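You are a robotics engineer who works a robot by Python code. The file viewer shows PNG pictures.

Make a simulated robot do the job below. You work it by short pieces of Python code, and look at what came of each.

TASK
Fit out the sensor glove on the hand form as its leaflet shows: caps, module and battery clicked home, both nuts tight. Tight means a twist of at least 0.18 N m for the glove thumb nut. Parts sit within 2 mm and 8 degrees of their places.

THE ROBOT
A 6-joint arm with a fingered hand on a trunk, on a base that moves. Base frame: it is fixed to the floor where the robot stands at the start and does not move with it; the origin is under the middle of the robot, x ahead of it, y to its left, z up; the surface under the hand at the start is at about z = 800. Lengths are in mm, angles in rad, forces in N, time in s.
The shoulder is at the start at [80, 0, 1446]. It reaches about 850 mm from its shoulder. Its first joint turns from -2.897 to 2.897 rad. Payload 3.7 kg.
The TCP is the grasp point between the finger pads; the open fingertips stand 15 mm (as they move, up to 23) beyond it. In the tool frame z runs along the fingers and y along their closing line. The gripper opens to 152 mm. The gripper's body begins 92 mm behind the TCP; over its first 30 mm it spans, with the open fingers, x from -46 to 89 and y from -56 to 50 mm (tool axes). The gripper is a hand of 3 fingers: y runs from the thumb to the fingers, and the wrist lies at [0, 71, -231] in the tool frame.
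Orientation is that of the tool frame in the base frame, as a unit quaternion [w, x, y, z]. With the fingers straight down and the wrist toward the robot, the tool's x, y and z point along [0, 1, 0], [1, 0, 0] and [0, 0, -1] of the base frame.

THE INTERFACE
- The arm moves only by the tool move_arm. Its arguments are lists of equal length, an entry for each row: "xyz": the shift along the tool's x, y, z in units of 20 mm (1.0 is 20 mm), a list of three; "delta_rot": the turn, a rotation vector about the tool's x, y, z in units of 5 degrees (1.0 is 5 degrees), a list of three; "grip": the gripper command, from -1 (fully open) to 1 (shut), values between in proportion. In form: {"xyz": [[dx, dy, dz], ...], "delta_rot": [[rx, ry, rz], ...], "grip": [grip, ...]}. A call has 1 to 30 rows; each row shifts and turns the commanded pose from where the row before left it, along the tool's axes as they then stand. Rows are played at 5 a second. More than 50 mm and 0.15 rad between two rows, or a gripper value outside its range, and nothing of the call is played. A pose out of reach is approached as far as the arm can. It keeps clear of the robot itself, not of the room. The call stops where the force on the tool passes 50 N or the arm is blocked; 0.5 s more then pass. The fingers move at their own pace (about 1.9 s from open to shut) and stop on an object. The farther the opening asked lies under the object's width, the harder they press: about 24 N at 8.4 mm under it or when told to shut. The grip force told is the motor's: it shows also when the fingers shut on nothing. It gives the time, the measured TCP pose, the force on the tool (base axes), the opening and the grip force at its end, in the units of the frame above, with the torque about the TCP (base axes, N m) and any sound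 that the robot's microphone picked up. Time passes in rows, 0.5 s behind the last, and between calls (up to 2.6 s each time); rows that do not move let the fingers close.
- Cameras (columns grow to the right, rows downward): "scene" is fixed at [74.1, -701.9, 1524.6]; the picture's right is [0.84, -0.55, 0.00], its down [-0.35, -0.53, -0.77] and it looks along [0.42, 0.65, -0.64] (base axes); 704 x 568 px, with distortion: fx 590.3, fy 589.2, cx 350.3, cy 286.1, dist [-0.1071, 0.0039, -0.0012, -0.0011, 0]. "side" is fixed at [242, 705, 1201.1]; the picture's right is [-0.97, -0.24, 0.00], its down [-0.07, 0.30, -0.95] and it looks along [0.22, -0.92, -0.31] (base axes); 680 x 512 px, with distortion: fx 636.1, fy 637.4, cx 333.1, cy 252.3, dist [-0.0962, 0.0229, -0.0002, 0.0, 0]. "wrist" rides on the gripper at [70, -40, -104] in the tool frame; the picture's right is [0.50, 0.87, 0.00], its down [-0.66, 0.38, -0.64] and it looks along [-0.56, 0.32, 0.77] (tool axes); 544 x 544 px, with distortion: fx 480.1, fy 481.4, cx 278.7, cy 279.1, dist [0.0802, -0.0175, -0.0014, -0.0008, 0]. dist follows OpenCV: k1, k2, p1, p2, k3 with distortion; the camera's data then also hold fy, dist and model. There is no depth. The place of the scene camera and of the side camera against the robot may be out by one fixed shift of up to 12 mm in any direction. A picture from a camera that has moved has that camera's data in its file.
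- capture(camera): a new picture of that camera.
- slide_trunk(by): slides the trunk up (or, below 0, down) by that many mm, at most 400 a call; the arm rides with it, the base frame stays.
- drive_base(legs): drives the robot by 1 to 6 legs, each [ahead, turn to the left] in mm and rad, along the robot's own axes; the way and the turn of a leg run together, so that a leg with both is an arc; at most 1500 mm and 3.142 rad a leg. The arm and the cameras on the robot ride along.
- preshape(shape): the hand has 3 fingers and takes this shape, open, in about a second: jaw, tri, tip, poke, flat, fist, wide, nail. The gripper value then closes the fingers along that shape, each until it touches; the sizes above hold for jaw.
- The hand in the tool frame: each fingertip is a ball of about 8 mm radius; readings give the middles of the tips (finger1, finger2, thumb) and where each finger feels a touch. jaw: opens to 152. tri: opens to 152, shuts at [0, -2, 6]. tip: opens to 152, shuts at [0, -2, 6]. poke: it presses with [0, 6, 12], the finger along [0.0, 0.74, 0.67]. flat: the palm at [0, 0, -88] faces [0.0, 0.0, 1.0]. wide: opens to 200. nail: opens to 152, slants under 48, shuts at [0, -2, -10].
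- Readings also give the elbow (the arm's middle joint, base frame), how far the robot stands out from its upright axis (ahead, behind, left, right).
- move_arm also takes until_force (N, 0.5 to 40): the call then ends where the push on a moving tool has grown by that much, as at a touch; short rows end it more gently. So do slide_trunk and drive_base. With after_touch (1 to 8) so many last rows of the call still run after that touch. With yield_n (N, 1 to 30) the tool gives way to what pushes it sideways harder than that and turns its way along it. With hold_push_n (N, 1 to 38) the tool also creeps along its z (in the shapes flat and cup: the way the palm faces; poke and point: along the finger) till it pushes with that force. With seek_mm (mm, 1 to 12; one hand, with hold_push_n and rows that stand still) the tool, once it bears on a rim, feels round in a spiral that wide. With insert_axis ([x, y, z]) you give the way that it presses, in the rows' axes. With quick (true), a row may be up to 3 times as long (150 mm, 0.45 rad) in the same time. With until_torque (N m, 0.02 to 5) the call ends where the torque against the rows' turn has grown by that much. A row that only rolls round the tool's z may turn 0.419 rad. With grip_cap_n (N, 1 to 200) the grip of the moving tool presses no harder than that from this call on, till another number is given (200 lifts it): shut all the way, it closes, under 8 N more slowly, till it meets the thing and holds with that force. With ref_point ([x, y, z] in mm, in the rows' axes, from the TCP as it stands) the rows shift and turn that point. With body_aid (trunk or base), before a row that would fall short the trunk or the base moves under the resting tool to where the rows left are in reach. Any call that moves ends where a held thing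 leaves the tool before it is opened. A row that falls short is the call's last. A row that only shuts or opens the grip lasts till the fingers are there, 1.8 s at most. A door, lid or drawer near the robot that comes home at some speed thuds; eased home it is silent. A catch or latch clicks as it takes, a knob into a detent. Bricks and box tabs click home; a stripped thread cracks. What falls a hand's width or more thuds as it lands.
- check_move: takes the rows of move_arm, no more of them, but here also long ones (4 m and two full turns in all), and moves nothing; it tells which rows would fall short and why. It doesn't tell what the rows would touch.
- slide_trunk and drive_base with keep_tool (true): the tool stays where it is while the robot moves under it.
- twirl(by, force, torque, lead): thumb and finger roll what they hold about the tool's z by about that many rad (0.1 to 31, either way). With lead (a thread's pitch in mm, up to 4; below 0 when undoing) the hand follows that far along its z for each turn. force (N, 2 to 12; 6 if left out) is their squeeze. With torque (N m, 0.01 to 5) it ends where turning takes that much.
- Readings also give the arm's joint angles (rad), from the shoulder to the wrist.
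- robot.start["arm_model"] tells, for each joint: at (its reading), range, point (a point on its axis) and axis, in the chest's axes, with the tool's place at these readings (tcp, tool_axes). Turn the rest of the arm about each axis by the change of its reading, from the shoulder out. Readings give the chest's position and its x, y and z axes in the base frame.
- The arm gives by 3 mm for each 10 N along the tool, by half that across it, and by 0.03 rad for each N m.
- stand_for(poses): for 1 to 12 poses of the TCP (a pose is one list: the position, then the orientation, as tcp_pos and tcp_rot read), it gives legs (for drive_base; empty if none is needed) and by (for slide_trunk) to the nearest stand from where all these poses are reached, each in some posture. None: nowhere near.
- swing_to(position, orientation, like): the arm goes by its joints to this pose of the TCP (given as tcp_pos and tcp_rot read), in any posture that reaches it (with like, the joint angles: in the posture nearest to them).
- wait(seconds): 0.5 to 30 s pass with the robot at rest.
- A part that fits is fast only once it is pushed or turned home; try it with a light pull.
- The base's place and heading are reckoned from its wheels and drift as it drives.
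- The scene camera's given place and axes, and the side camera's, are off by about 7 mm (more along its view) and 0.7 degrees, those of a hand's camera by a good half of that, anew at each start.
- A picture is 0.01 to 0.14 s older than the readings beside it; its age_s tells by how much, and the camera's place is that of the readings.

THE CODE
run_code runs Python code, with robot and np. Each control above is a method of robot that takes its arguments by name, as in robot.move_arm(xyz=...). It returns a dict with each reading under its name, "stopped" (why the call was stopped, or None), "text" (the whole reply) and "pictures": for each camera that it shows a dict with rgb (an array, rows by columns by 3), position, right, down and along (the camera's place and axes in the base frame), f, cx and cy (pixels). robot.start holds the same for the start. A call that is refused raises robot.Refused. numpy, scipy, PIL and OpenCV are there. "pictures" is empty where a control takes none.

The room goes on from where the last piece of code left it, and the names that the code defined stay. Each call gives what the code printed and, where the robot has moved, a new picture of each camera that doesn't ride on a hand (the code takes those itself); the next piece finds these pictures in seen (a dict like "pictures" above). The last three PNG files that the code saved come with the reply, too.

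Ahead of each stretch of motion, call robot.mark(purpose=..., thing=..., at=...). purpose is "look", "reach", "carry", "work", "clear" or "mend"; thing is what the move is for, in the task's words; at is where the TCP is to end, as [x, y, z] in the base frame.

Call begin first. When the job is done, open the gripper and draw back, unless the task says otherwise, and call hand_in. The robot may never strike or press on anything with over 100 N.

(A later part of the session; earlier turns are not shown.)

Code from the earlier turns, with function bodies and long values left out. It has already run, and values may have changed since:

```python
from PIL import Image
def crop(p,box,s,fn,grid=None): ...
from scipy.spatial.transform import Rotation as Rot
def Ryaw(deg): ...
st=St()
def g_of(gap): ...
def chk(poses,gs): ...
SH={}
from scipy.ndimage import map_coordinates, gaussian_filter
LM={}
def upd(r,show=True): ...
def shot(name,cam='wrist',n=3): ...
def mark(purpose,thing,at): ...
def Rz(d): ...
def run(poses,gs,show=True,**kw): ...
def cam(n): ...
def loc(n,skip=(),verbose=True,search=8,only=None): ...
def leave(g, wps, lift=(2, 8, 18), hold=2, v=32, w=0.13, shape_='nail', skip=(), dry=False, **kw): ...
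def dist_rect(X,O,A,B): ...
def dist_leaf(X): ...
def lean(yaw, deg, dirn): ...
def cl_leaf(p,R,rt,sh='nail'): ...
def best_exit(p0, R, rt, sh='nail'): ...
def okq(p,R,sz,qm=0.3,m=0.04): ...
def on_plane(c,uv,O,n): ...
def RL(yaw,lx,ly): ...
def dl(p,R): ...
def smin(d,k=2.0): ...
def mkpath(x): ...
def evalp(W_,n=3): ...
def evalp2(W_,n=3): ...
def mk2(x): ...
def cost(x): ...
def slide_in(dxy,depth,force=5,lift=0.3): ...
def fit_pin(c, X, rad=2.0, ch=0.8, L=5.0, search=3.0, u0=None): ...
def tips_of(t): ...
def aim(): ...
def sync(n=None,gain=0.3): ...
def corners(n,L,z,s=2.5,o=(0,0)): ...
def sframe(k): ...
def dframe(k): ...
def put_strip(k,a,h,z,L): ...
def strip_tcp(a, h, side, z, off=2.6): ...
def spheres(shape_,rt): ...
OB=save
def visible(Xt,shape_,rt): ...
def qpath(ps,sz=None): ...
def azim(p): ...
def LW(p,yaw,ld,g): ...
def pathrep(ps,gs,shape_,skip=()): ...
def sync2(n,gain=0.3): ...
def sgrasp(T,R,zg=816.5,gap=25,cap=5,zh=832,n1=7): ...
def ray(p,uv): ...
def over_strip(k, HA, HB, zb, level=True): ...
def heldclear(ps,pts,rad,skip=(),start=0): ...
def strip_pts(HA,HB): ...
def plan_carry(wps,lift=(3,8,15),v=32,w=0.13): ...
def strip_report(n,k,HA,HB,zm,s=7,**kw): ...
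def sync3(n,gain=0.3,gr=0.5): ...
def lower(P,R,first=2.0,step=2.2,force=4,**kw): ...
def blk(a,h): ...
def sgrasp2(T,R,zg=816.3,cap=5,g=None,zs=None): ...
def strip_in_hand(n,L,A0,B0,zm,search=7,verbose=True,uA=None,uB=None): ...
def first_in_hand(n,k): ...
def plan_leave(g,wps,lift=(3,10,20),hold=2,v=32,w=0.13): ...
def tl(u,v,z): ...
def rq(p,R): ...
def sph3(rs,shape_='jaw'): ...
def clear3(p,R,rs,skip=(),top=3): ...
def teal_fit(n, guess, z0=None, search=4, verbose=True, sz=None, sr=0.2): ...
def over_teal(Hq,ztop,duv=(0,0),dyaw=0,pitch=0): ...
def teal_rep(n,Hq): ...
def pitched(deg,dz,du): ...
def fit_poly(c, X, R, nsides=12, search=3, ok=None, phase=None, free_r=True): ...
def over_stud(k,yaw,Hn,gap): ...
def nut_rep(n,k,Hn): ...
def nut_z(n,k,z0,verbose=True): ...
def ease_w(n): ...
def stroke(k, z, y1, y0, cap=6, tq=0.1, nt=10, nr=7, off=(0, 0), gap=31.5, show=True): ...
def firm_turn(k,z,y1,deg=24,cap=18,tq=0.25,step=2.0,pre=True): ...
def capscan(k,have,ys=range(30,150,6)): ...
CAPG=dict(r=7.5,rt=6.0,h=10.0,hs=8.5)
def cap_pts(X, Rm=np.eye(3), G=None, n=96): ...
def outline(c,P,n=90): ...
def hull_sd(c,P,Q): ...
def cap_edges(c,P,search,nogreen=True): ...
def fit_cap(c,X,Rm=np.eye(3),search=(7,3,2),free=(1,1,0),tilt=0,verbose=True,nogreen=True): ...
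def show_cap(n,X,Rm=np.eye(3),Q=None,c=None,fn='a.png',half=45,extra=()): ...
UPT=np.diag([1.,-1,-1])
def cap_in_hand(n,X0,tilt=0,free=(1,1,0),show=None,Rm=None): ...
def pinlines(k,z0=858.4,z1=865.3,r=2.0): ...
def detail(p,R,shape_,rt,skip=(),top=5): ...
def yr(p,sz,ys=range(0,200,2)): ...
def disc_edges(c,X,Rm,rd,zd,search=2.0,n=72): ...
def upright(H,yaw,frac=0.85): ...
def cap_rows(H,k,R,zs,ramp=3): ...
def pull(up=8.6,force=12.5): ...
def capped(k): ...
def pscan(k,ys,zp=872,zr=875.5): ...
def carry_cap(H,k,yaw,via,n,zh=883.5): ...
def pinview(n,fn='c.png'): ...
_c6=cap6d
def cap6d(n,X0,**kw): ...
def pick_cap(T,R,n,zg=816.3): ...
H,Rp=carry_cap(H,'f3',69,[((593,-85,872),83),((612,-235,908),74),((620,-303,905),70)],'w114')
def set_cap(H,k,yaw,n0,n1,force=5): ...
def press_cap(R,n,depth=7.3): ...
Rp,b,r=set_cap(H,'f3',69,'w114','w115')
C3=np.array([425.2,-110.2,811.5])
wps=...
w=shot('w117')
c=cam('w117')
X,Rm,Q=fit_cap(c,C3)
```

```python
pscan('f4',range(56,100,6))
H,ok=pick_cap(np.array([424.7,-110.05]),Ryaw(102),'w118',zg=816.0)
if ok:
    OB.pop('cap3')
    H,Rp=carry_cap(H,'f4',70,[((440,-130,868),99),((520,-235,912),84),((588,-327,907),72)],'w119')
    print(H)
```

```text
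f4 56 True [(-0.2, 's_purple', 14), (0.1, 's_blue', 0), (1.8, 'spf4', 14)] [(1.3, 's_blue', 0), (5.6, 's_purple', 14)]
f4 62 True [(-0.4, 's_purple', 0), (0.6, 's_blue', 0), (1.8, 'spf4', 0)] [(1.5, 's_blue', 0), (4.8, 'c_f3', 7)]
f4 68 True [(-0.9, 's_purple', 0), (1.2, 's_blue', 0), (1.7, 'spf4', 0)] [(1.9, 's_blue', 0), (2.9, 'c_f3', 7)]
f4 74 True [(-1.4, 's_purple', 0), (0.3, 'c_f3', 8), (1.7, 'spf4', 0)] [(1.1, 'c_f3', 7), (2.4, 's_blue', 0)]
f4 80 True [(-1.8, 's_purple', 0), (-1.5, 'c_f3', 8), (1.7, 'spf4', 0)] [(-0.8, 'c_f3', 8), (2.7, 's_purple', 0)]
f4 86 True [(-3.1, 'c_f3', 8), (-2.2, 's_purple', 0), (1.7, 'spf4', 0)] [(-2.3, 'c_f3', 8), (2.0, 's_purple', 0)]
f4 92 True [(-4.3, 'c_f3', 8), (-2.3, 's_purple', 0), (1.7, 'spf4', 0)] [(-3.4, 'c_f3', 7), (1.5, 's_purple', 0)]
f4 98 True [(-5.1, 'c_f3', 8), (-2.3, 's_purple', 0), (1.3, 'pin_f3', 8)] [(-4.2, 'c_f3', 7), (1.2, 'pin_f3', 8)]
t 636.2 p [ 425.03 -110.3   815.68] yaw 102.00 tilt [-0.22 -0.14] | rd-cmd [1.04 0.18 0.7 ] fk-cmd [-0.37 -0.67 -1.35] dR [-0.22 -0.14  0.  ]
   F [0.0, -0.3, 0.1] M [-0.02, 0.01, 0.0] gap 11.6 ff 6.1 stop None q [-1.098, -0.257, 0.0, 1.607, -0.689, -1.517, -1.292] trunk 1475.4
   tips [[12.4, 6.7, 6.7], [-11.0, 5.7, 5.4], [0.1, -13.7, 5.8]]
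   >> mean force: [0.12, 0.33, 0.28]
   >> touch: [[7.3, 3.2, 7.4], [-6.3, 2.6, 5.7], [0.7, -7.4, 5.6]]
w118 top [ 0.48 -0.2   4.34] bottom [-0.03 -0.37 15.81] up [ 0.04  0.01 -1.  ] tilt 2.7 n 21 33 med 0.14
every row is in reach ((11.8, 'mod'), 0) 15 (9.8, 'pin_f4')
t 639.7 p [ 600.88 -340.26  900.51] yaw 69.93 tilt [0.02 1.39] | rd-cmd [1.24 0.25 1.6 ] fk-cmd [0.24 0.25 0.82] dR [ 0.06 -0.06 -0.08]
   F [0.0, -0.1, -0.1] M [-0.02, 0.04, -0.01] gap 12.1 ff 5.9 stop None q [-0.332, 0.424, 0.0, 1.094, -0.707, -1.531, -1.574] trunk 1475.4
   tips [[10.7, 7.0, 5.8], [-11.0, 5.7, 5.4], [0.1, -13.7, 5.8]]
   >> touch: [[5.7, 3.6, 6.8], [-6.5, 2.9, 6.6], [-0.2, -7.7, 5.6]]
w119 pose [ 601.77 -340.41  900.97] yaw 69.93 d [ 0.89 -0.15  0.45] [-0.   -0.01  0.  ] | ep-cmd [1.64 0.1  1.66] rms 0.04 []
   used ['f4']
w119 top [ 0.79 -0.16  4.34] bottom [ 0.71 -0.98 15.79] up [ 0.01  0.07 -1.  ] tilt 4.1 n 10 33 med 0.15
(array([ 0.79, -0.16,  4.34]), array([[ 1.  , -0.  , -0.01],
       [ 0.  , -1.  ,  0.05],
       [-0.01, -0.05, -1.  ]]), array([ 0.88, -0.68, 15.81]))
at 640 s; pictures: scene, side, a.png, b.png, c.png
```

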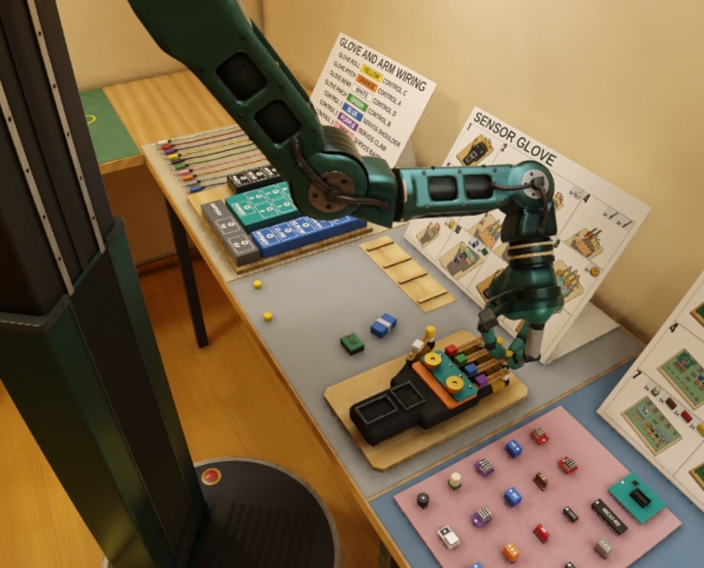

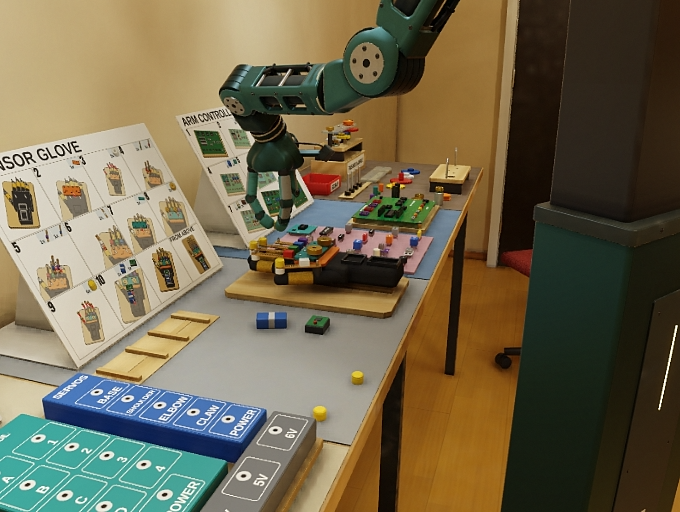

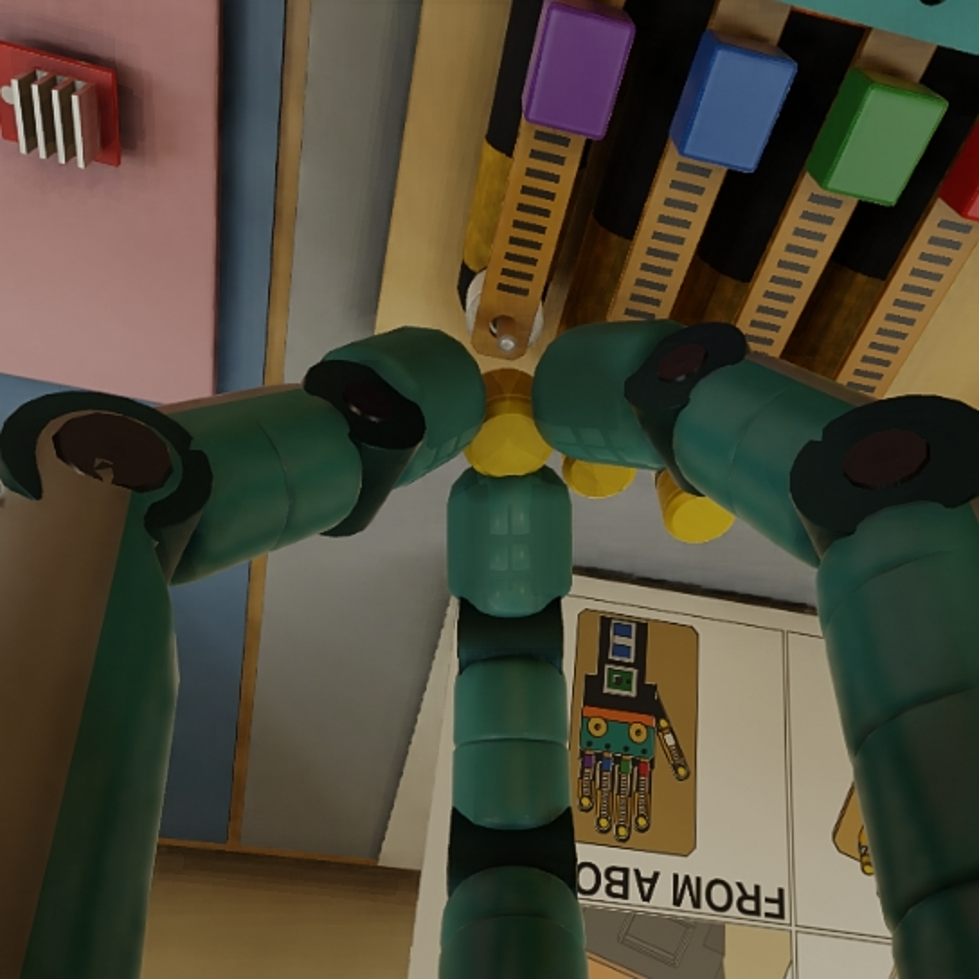

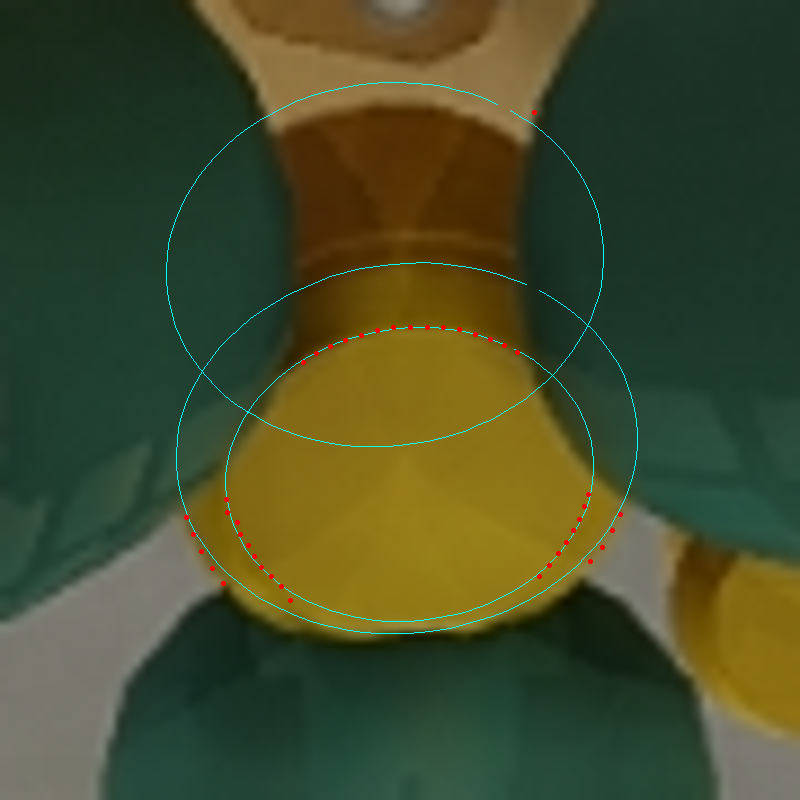

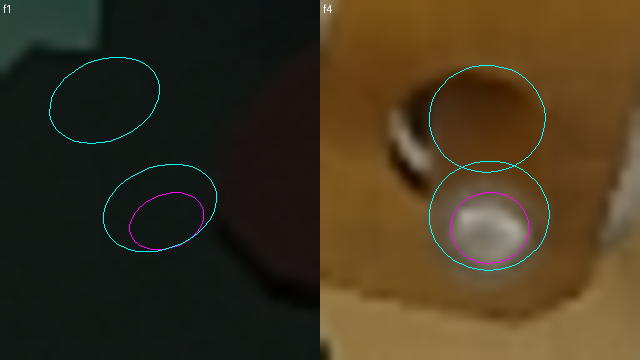

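```python
def cap_edges(c,P,search,nogreen=True):
    img=c['rgb'].astype(float); Q,N=outline(c,P); s=np.arange(-search-3,search+3.01,0.25); Pp=Q[:,None,:]+s[None,:,None]*N[:,None,:]
    V=np.stack([map_coordinates(img[...,i],[Pp[...,1],Pp[...,0]],order=1,mode='nearest') for i in range(3)],-1); V=gaussian_filter(V,(0,2,0))
    S=(V[...,0]-V[...,2])/(V[...,0]+V[...,2]+12); dS=-(S[:,4:]-S[:,:-4])
    G_=np.linalg.norm(V[:,4:]-V[:,:-4],axis=2)*(gaussian_filter(dS,(0,2))>0.03); sm=s[2:-2]; G_[:,np.abs(sm)>search]=-1e9; j=np.clip(G_.argmax(1),9,len(sm)-10); ii=np.arange(len(Q))
    y0,y1,y2=G_[ii,j-1],G_[ii,j],G_[ii,j+1]; ok=(y0>0)&(y2>0)&(y1>6); off=sm[j]+0.25*np.clip(0.5*(y0-y2)/(y0-2*y1+y2-1e-9),-1,1)
    out=V[ii,np.minimum(j+2+10,len(s)-1)]; ok&=S[ii,np.maximum(j+2-8,0)]>0.55
    if nogreen: ok&=~((out[:,1]>out[:,0]*1.25))
    ok&=(Q.min(1)>4)&(Q.max(1)<img.shape[1]-5)
    return (Q+off[:,None]*N)[ok]
cap6d('w118',[0.48,-0.2,4.34]); H=cap6d('w119',[0.48,-0.2,4.34],show='b.png'); print(H[2])
def cap_z(n,k,show=None):
    X,Rm,Q=fit_cap(cam(n),np.r_[LM[k][:2],870],free=(0,0,1),search=(5,3,2),verbose=False); e=hull_sd(cam(n),cap_pts(X),Q)
    print(n,k,'top z %.2f'%X[2],'n',len(Q),'rms %.2f'%np.sqrt(np.mean(np.minimum(e*e,2))))
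    if show: return show_cap(n,X,Rm,Q,fn=None)
ims=[cap_z('w119',k,1) for k in ('f2','f3')]; W=Image.new('RGB',(1600,800)); [W.paste(im,(800*i,0)) for i,im in enumerate(ims)]; W.save('a.png')
```

```text
w118 top [ 0.5  -0.21  4.34] bottom [ 0.02 -0.54 15.81] up [ 0.04  0.03 -1.  ] tilt 2.9 n 18 33 med 0.12
w119 top [ 0.57 -0.05  4.34] bottom [-0.29 -0.67 15.77] up [ 0.07  0.05 -1.  ] tilt 5.3 n 24 34 med 0.12
[-0.12 -0.37 15.8 ]
w119 f2 top z 870.84 n 42 rms 0.58
w119 f3 top z 870.81 n 30 rms 0.36
at 640 s; pictures: b.png, a.png
```

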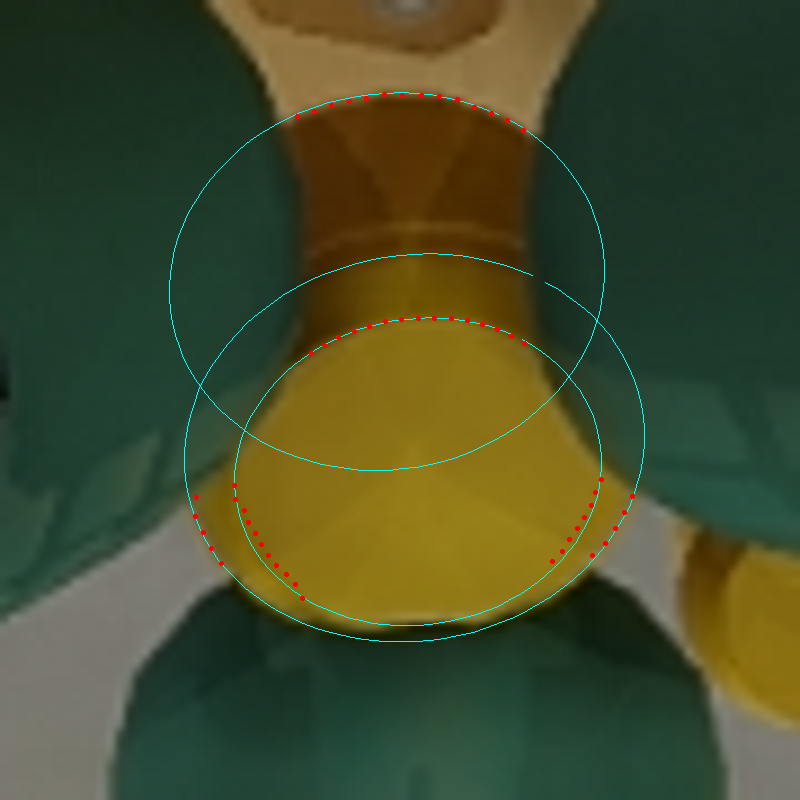

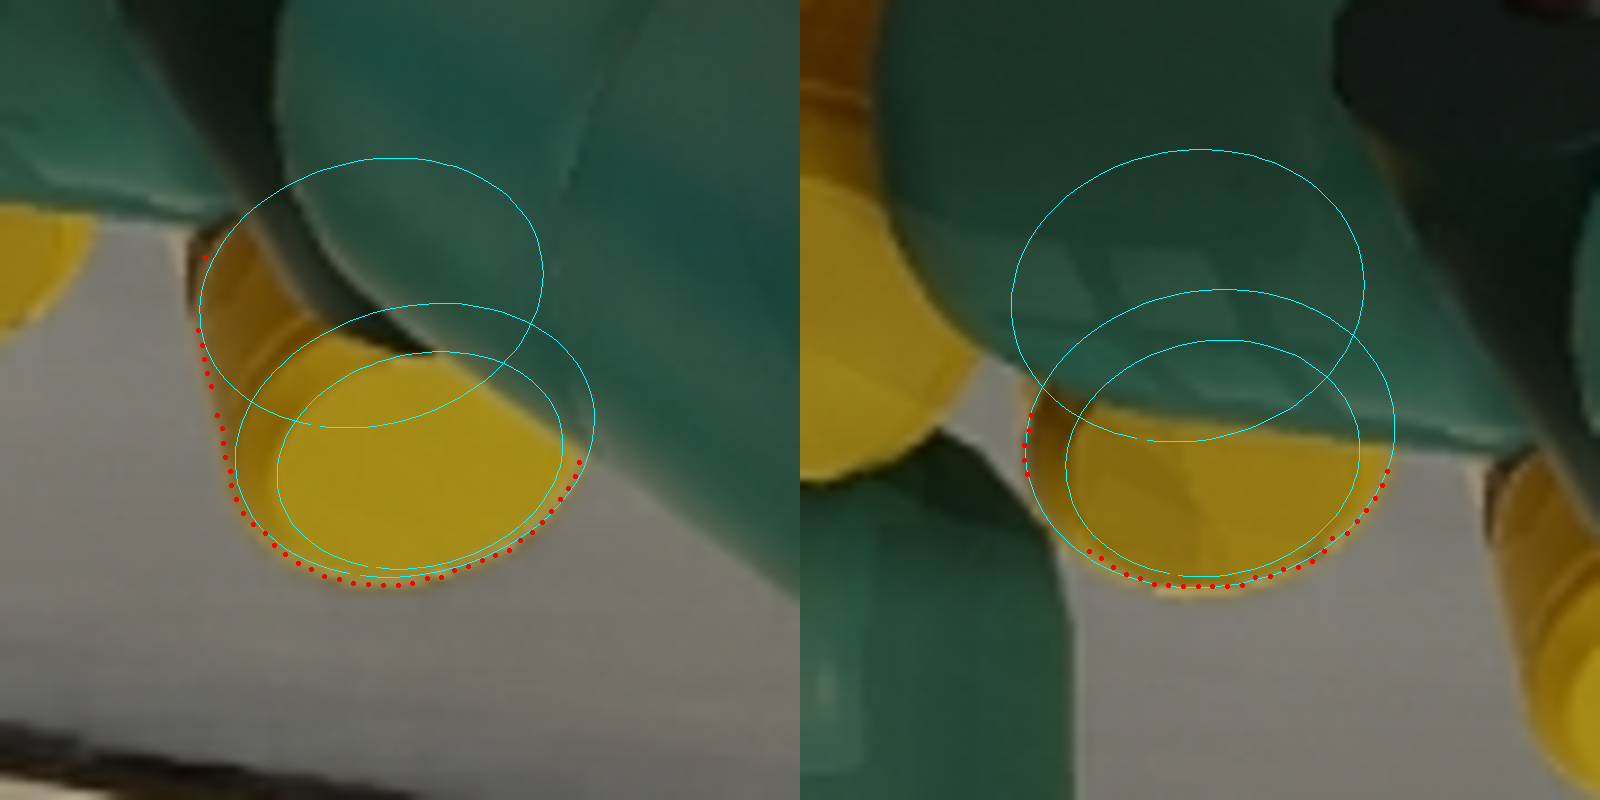

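```python
Rp,b,r=set_cap(H,'f4',65,'w119','w120')
b=st.p+st.R@H[2]
if b[2]<861.5:
    ok,r=press_cap(Rp,'w121')
    if ok: r=pull(up=r['force'][2]*0.62+2.8)
else: crop(SH['w120'],(100,50,460,410),2.6,'a.png')
```

```text
seen-aim [1.29 0.13 1.39]
every row is in reach [(1.8, 's_purple', 0), (2.2, 's_blue', 0), (3.5, 'spf4', 14)]
t 642.0 p [ 598.77 -340.86  879.54] yaw 65.11 tilt [1.88 1.57] | rd-cmd [-1.33  0.08  6.51] fk-cmd [-1.33 -0.39  4.99] dR [-0.13 -0.14  0.13]
   F [1.9, 1.2, -1.4] M [0.02, -0.05, 0.05] gap 12.2 ff 5.7 stop stopped in row 9: the force on the tool changed by as much as was asked; the commanded pose now lies on the row's line, as far along as the tool got q [-0.314, 0.478, 0.0, 0.925, -0.681, -1.496, -1.461] trunk 1475.4
   tips [[10.7, 7.0, 5.8], [-11.0, 5.7, 5.4], [0.1, -13.7, 5.8]]
   >> touch: [[7.0, 3.2, 5.7], [-5.9, 2.5, 5.4], [0.0, -8.0, 4.8]]
   >> stopped in row 9: the force on the tool changed by as much as was asked; the commanded pose now lies on the row's line, as far along as the tool got
   (resync)
no landmarks
w120 top [ 0.25 -0.16  4.34] bottom [-0.68  0.5  15.76] up [ 0.08 -0.06 -0.99] tilt 5.7 n 14 37 med 0.12
cap bottom [ 599.14 -339.83  863.79] off pin [-0.44  0.7 ]
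at 642 s; pictures: scene, side, a.png
```

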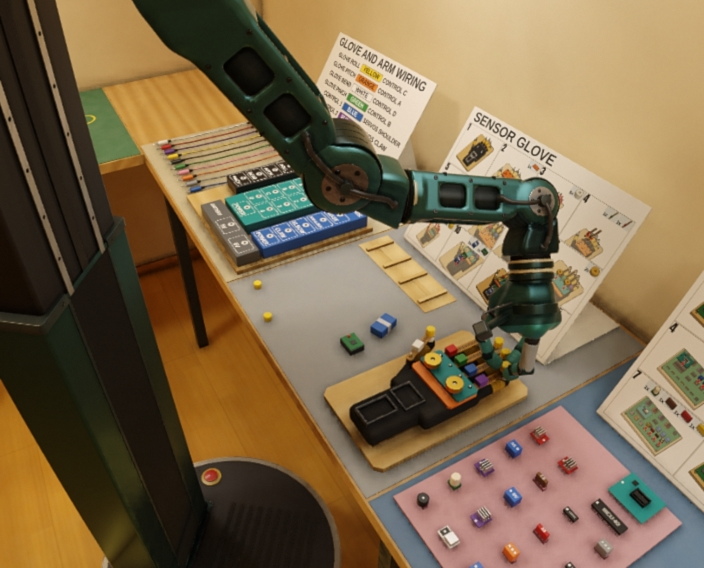

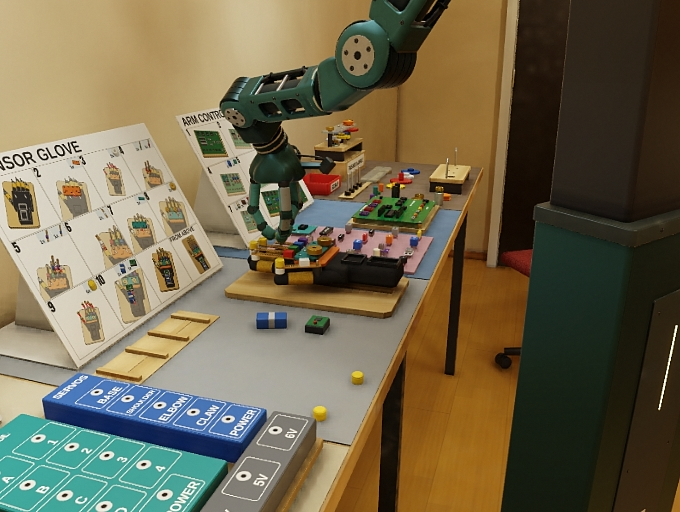

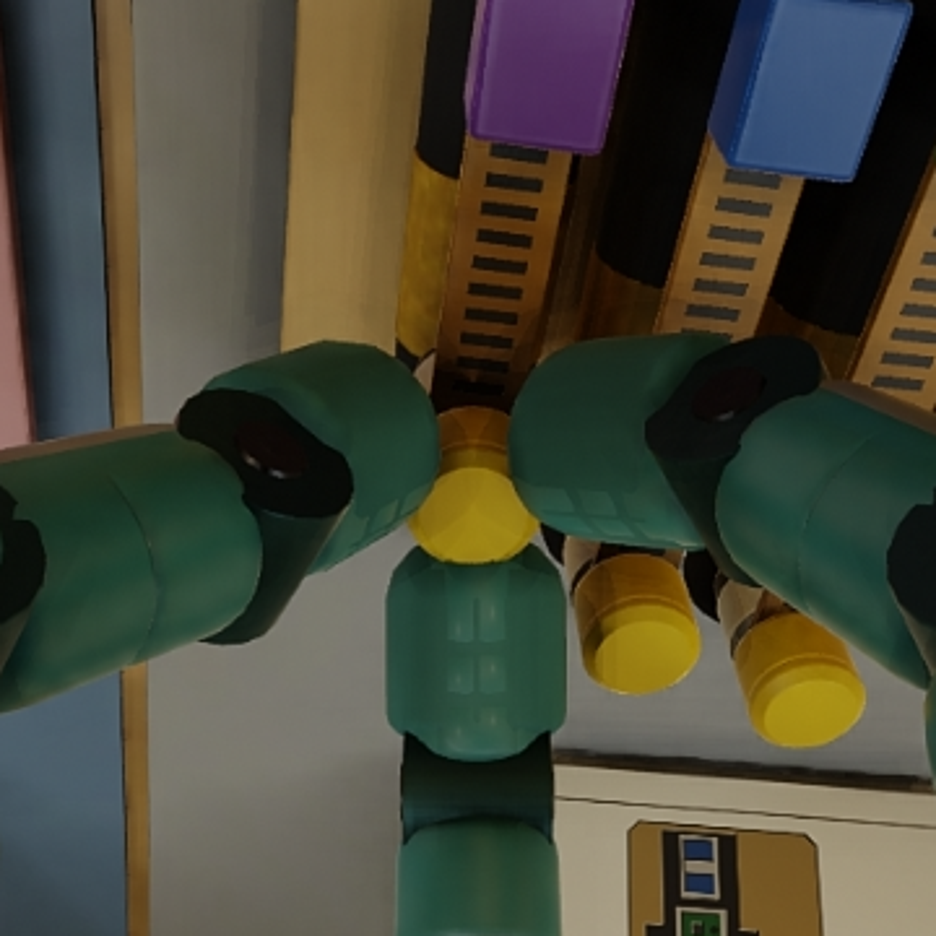

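```python
def slide_on(R,H,d,zb=858,force=7):
    sync(); st.cR=R.copy(); p0=st.cp.copy(); D=p0[2]-(zb-(R@H[2])[2]); hs=np.linspace(0.6,D,max(3,int(np.ceil(D/1.3))+1))
    ps=[(p0+np.r_[d,0]*min(1,(i+1)/2)-[0,0,h],R) for i,h in enumerate(hs)]
    return run(ps,[1]*len(ps),until_force=force)
r=slide_on(Rp,H,np.array([0.8,0.5]))
b=st.p+st.R@H[2]; print(b)
if b[2]<861.5:
    ok,r=press_cap(Rp,'w121')
    if ok: r=pull(up=r['force'][2]*0.62+2.8)
```

```text
t 643.7 p [ 600.76 -340.06  875.49] yaw 65.12 tilt [1.8  1.71] | rd-cmd [ 1.08 -0.13  2.71] fk-cmd [-0.35  0.47  0.68] dR [-0.22 -0.    0.14]
   F [-0.1, -0.5, 1.1] M [-0.04, 0.0, 0.0] gap 11.6 ff 6.0 stop None q [-0.318, 0.487, 0.0, 0.892, -0.682, -1.48, -1.442] trunk 1475.4
   tips [[10.7, 7.0, 5.8], [-11.0, 5.7, 5.4], [0.1, -13.7, 5.8]]
   >> touch: [[7.6, 2.5, 5.8], [-5.6, 3.8, 5.3], [0.4, -7.7, 5.1]]
[ 600.24 -339.96  859.69]
t 645.8 p [ 600.89 -339.41  870.92] yaw 65.12 tilt [1.77 1.59] | rd-cmd [0.41 1.58 5.01] fk-cmd [0.58 0.06 3.85] dR [-0.25 -0.11  0.14]
   F [0.5, 1.8, 7.9] M [0.03, 0.01, 0.0] gap 12.0 ff 17.8 stop None q [-0.318, 0.497, 0.0, 0.855, -0.684, -1.457, -1.424] trunk 1476.1
   tips [[10.4, 6.3, 4.8], [-10.6, 6.0, 5.2], [-0.2, -12.8, 4.9]]
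   >> touch: [[6.3, 3.0, 5.2], [-6.3, 3.4, 3.9], [0.5, -7.9, 3.5]]
   >> heard: snap
   (resync)
t 647.3 p [ 600.51 -339.77  872.86] yaw 65.11 tilt [1.96 1.9 ] | rd-cmd [ 1.06 -0.19 -0.86] fk-cmd [-0.87  0.6  -2.74] dR [-0.06  0.2   0.14]
   F [1.0, 0.1, -2.1] M [0.02, 0.06, -0.02] gap 11.9 ff 17.9 stop None q [-0.318, 0.492, 0.0, 0.871, -0.682, -1.47, -1.433] trunk 1475.9
   tips [[10.4, 6.3, 4.8], [-10.6, 6.0, 5.2], [-0.2, -12.8, 4.9]]
   >> touch: [[8.0, 3.4, 4.7], [-5.7, 2.9, 5.3], [0.9, -7.7, 5.2]]
at 647 s; pictures: scene, side, a.png
```

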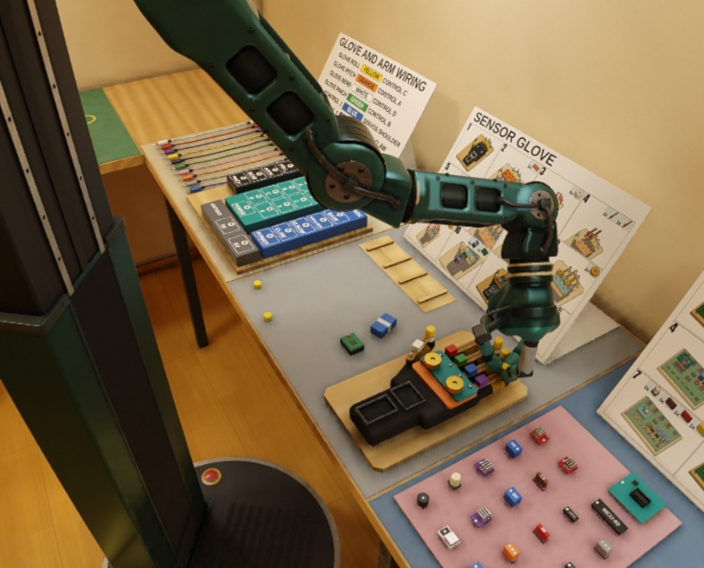

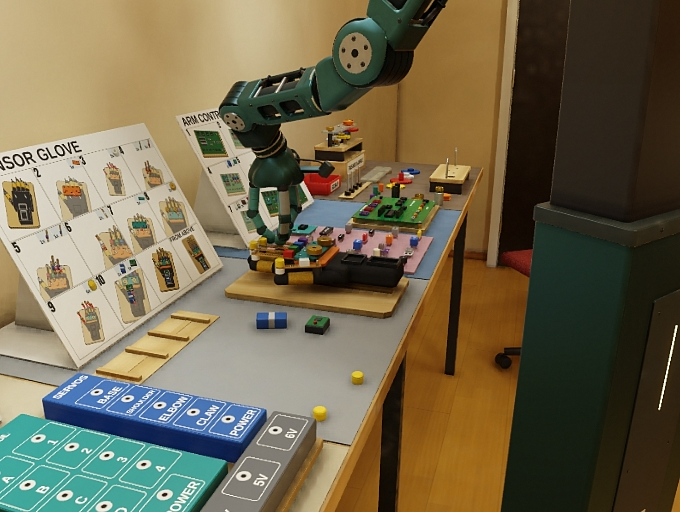

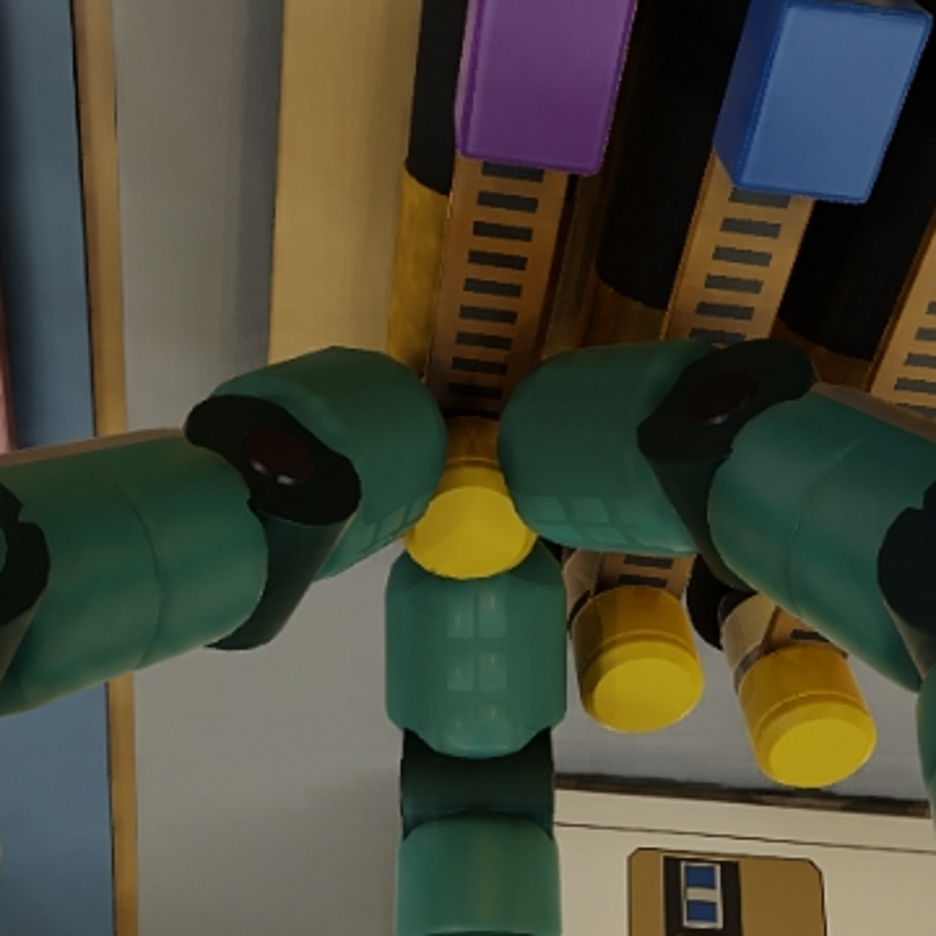

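```python
capped('f4'); sync(); st.cR=Rp.copy()
C4=np.array([380,13.9,811.5]); mark('reach','cap',np.r_[C4[:2],842])
wps=[((570,-290,911),Ryaw(72),g_of(20)),((480,-150,897),Ryaw(93),g_of(20)),((398,-10,860),Ryaw(112),g_of(20)),(np.r_[C4[:2],842],Ryaw(114),g_of(20))]
ps,gs=plan_leave(g_of(19),wps,lift=(3,10,20)); q=qpath(ps); print(q[:,[0,1,3,4,5,6,8]].round(2))
r=leave(g_of(19),wps,shape_='jaw',lift=(3,10,20),skip=('c_f4','pin_f4'),grip_cap_n=6)
if r is not None:
    w=shot('w122'); crop(w,(0,0,544,544),1.8,'a.png')
    c=cam('w122'); X,Rm,Q=fit_cap(c,C4); show_cap('w122',X,Rm,Q,fn='b.png')
```

```text
[[-0.32  0.49  0.88 -0.68 -1.48 -1.44  0.53]
 [-0.32  0.49  0.88 -0.68 -1.48 -1.44  0.53]
 [-0.32  0.49  0.9  -0.68 -1.49 -1.45  0.52]
 [-0.32  0.48  0.95 -0.68 -1.52 -1.47  0.49]
 [-0.32  0.47  1.01 -0.68 -1.55 -1.5   0.45]
 [-0.33  0.42  1.1  -0.68 -1.58 -1.53  0.43]
 [-0.37  0.33  1.27 -0.69 -1.63 -1.58  0.38]
 [-0.42  0.23  1.43 -0.7  -1.66 -1.61  0.35]
 [-0.48  0.15  1.54 -0.7  -1.67 -1.64  0.34]
 [-0.55  0.07  1.63 -0.7  -1.68 -1.65  0.33]
 [-0.62  0.    1.71 -0.7  -1.69 -1.65  0.32]
 [-0.71 -0.07  1.77 -0.7  -1.7  -1.63  0.31]
 [-0.8  -0.12  1.81 -0.7  -1.71 -1.59  0.3 ]
 [-0.92 -0.17  1.84 -0.7  -1.73 -1.55  0.28]
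 [-1.04 -0.2   1.85 -0.7  -1.75 -1.48  0.26]
 [-1.18 -0.22  1.85 -0.69 -1.78 -1.4   0.23]
 [-1.32 -0.23  1.83 -0.67 -1.81 -1.32  0.2 ]
 [-1.46 -0.23  1.79 -0.65 -1.84 -1.24  0.17]
 [-1.59 -0.21  1.75 -0.63 -1.85 -1.16  0.16]
 [-1.68 -0.2   1.69 -0.6  -1.85 -1.08  0.15]
 [-1.72 -0.19  1.65 -0.59 -1.85 -1.04  0.16]]
21 every row is in reach ((1.4, 's_blue'), 0)
t 652.6 p [380.15  14.33 838.74] yaw 113.97 tilt [-0.11 -0.02] | rd-cmd [ 0.45  0.72 -3.1 ] fk-cmd [-0.15  0.13 -3.41] dR [-0.11 -0.02 -0.03]
   F [0.4, 0.7, -0.8] M [0.02, 0.02, 0.02] gap 19.7 ff 0.0 stop None q [-1.721, -0.182, 0.0, 1.637, -0.59, -1.843, -1.03] trunk 1475.9
   tips [[16.3, 9.1, 6.7], [-15.5, 8.4, 6.3], [-0.5, -18.0, 5.8]]
cap top [379.17  13.67 811.5 ] up [ 0. -0.  1.] n 89 good 87 rms 0.18 grow px -0.06
at 653 s; pictures: scene, side, a.png, b.png
```

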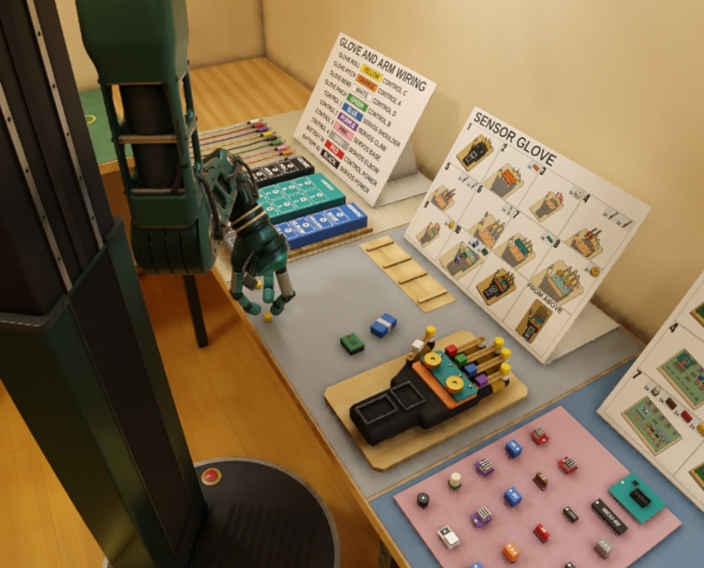

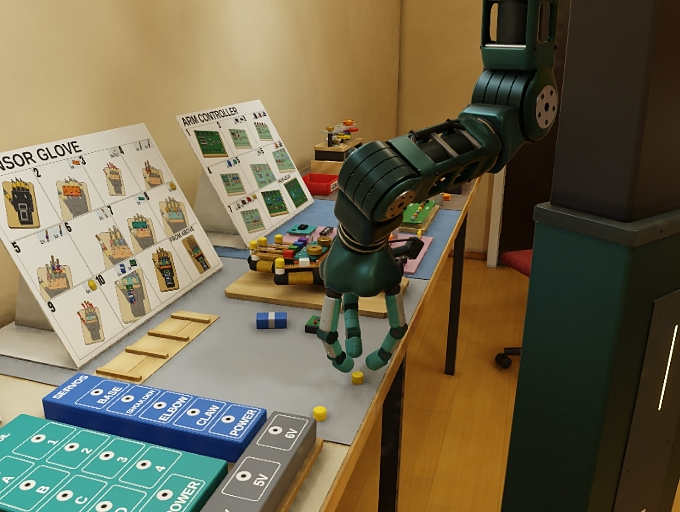

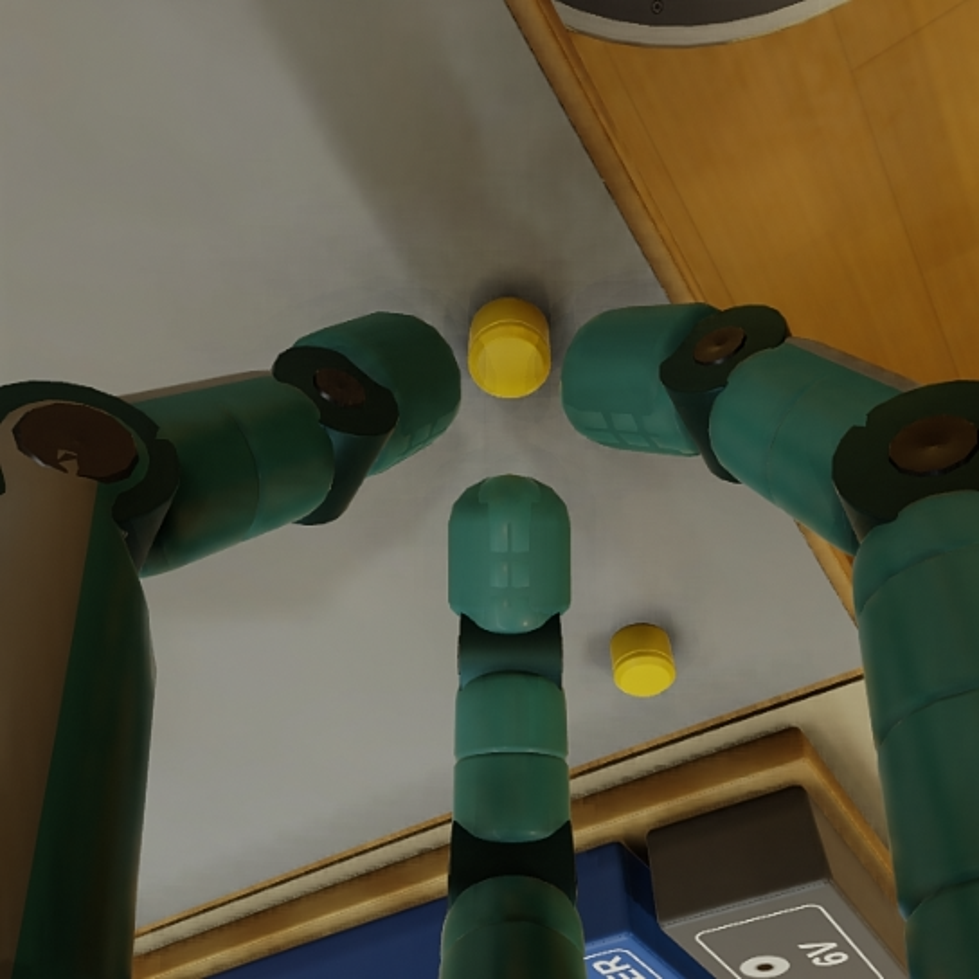

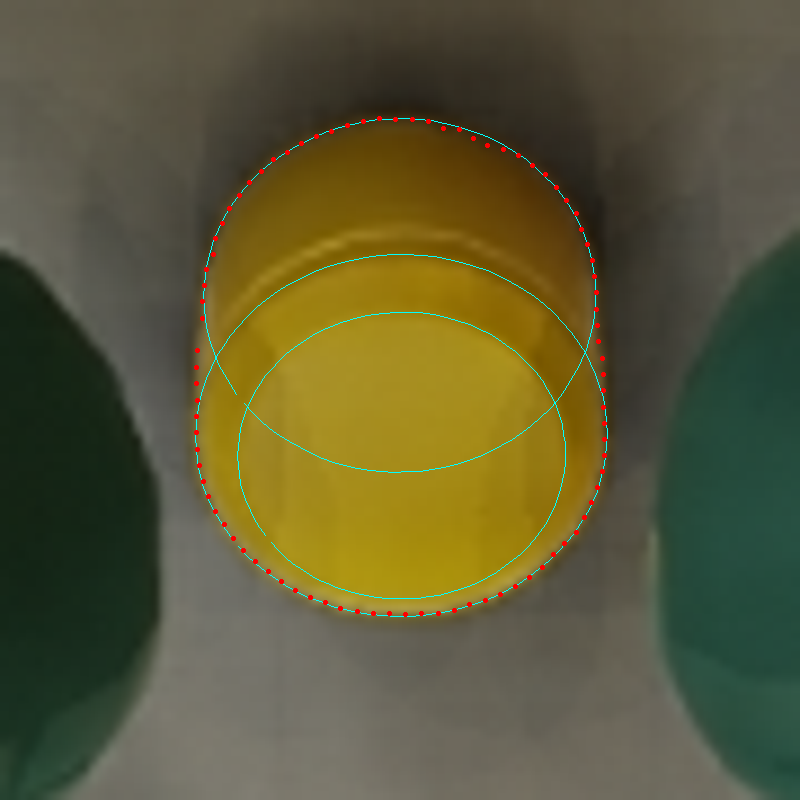

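```python
print(st.cp); sync(); print(st.cp)
X5,_,_=fit_cap(cam('w122'),[404.9,104.9,811.5])
H,ok=pick_cap(np.array([379.4,13.75]),Ryaw(114),'w123',zg=816.2)
if ok:
    OB.pop('cap4')
    H,Rp=carry_cap(H,'f1',60,[((402,-12,858),111),((500,-135,900),86),((600,-250,906),64)],'w124')
    print(H)
```

```text
[380.   13.9 842. ]
[380.15  13.74 841.77]
cap top [403.94 103.58 811.5 ] up [-0. -0.  1.] n 90 good 79 rms 0.36 grow px 0.01
t 655.0 p [380.6   14.75 815.52] yaw 114.22 tilt [ 0.02 -0.11] | rd-cmd [ 1.65  1.17 -0.3 ] fk-cmd [ 0.76  0.83 -1.06] dR [ 0.02 -0.11  0.22]
   F [0.2, 0.8, 0.4] M [0.03, 0.01, 0.02] gap 12.1 ff 6.4 stop None q [-1.719, -0.162, 0.0, 1.527, -0.576, -1.765, -0.977] trunk 1475.9
   tips [[12.0, 6.2, 5.8], [-12.6, 7.4, 6.0], [-0.2, -12.8, 4.4]]
   >> mean force: [0.45, 0.74, 2.27]
   >> touch: [[7.3, 4.2, 5.6], [-7.3, 5.7, 7.6], [-0.4, -7.3, 5.8]]
w123 top [-0.12  1.19  4.36] bottom [ 0.43  0.88 15.82] up [-0.05  0.03 -1.  ] tilt 3.1 n 19 20 med 0.13
every row is in reach ((18.5, 'c_f2'), 15) 18 (9.8, 'pin_f1')
t 659.1 p [ 616.42 -270.76  898.82] yaw 60.05 tilt [-1.5  -2.44] | rd-cmd [-0.46 -0.86 -0.23] fk-cmd [-0.56  0.32 -0.78] dR [-0.11  0.07  0.04]
   F [-1.0, 0.1, -0.2] M [0.04, -0.03, 0.01] gap 12.0 ff 6.0 stop None q [-0.499, 0.387, 0.0, 1.148, -0.681, -1.703, -1.276] trunk 1475.9
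   tips [[12.0, 6.2, 5.8], [-12.6, 7.4, 6.0], [0.4, -13.1, 6.9]]
   >> touch: [[7.4, 3.6, 6.5], [-6.1, 5.0, 7.1], [-0.8, -6.3, 6.1]]
no landmarks
w124 top [-0.13  1.23  4.36] bottom [ 0.79  0.63 15.79] up [-0.08  0.05 -0.99] tilt 5.5 n 23 21 med 0.08
(array([-0.13,  1.23,  4.36]), array([[ 1.  , -0.  , -0.1 ],
       [ 0.  , -1.  ,  0.03],
       [-0.1 , -0.03, -1.  ]]), array([ 0.96,  0.93, 15.78]))
at 659 s; pictures: scene, side, a.png, b.png, c.png
```

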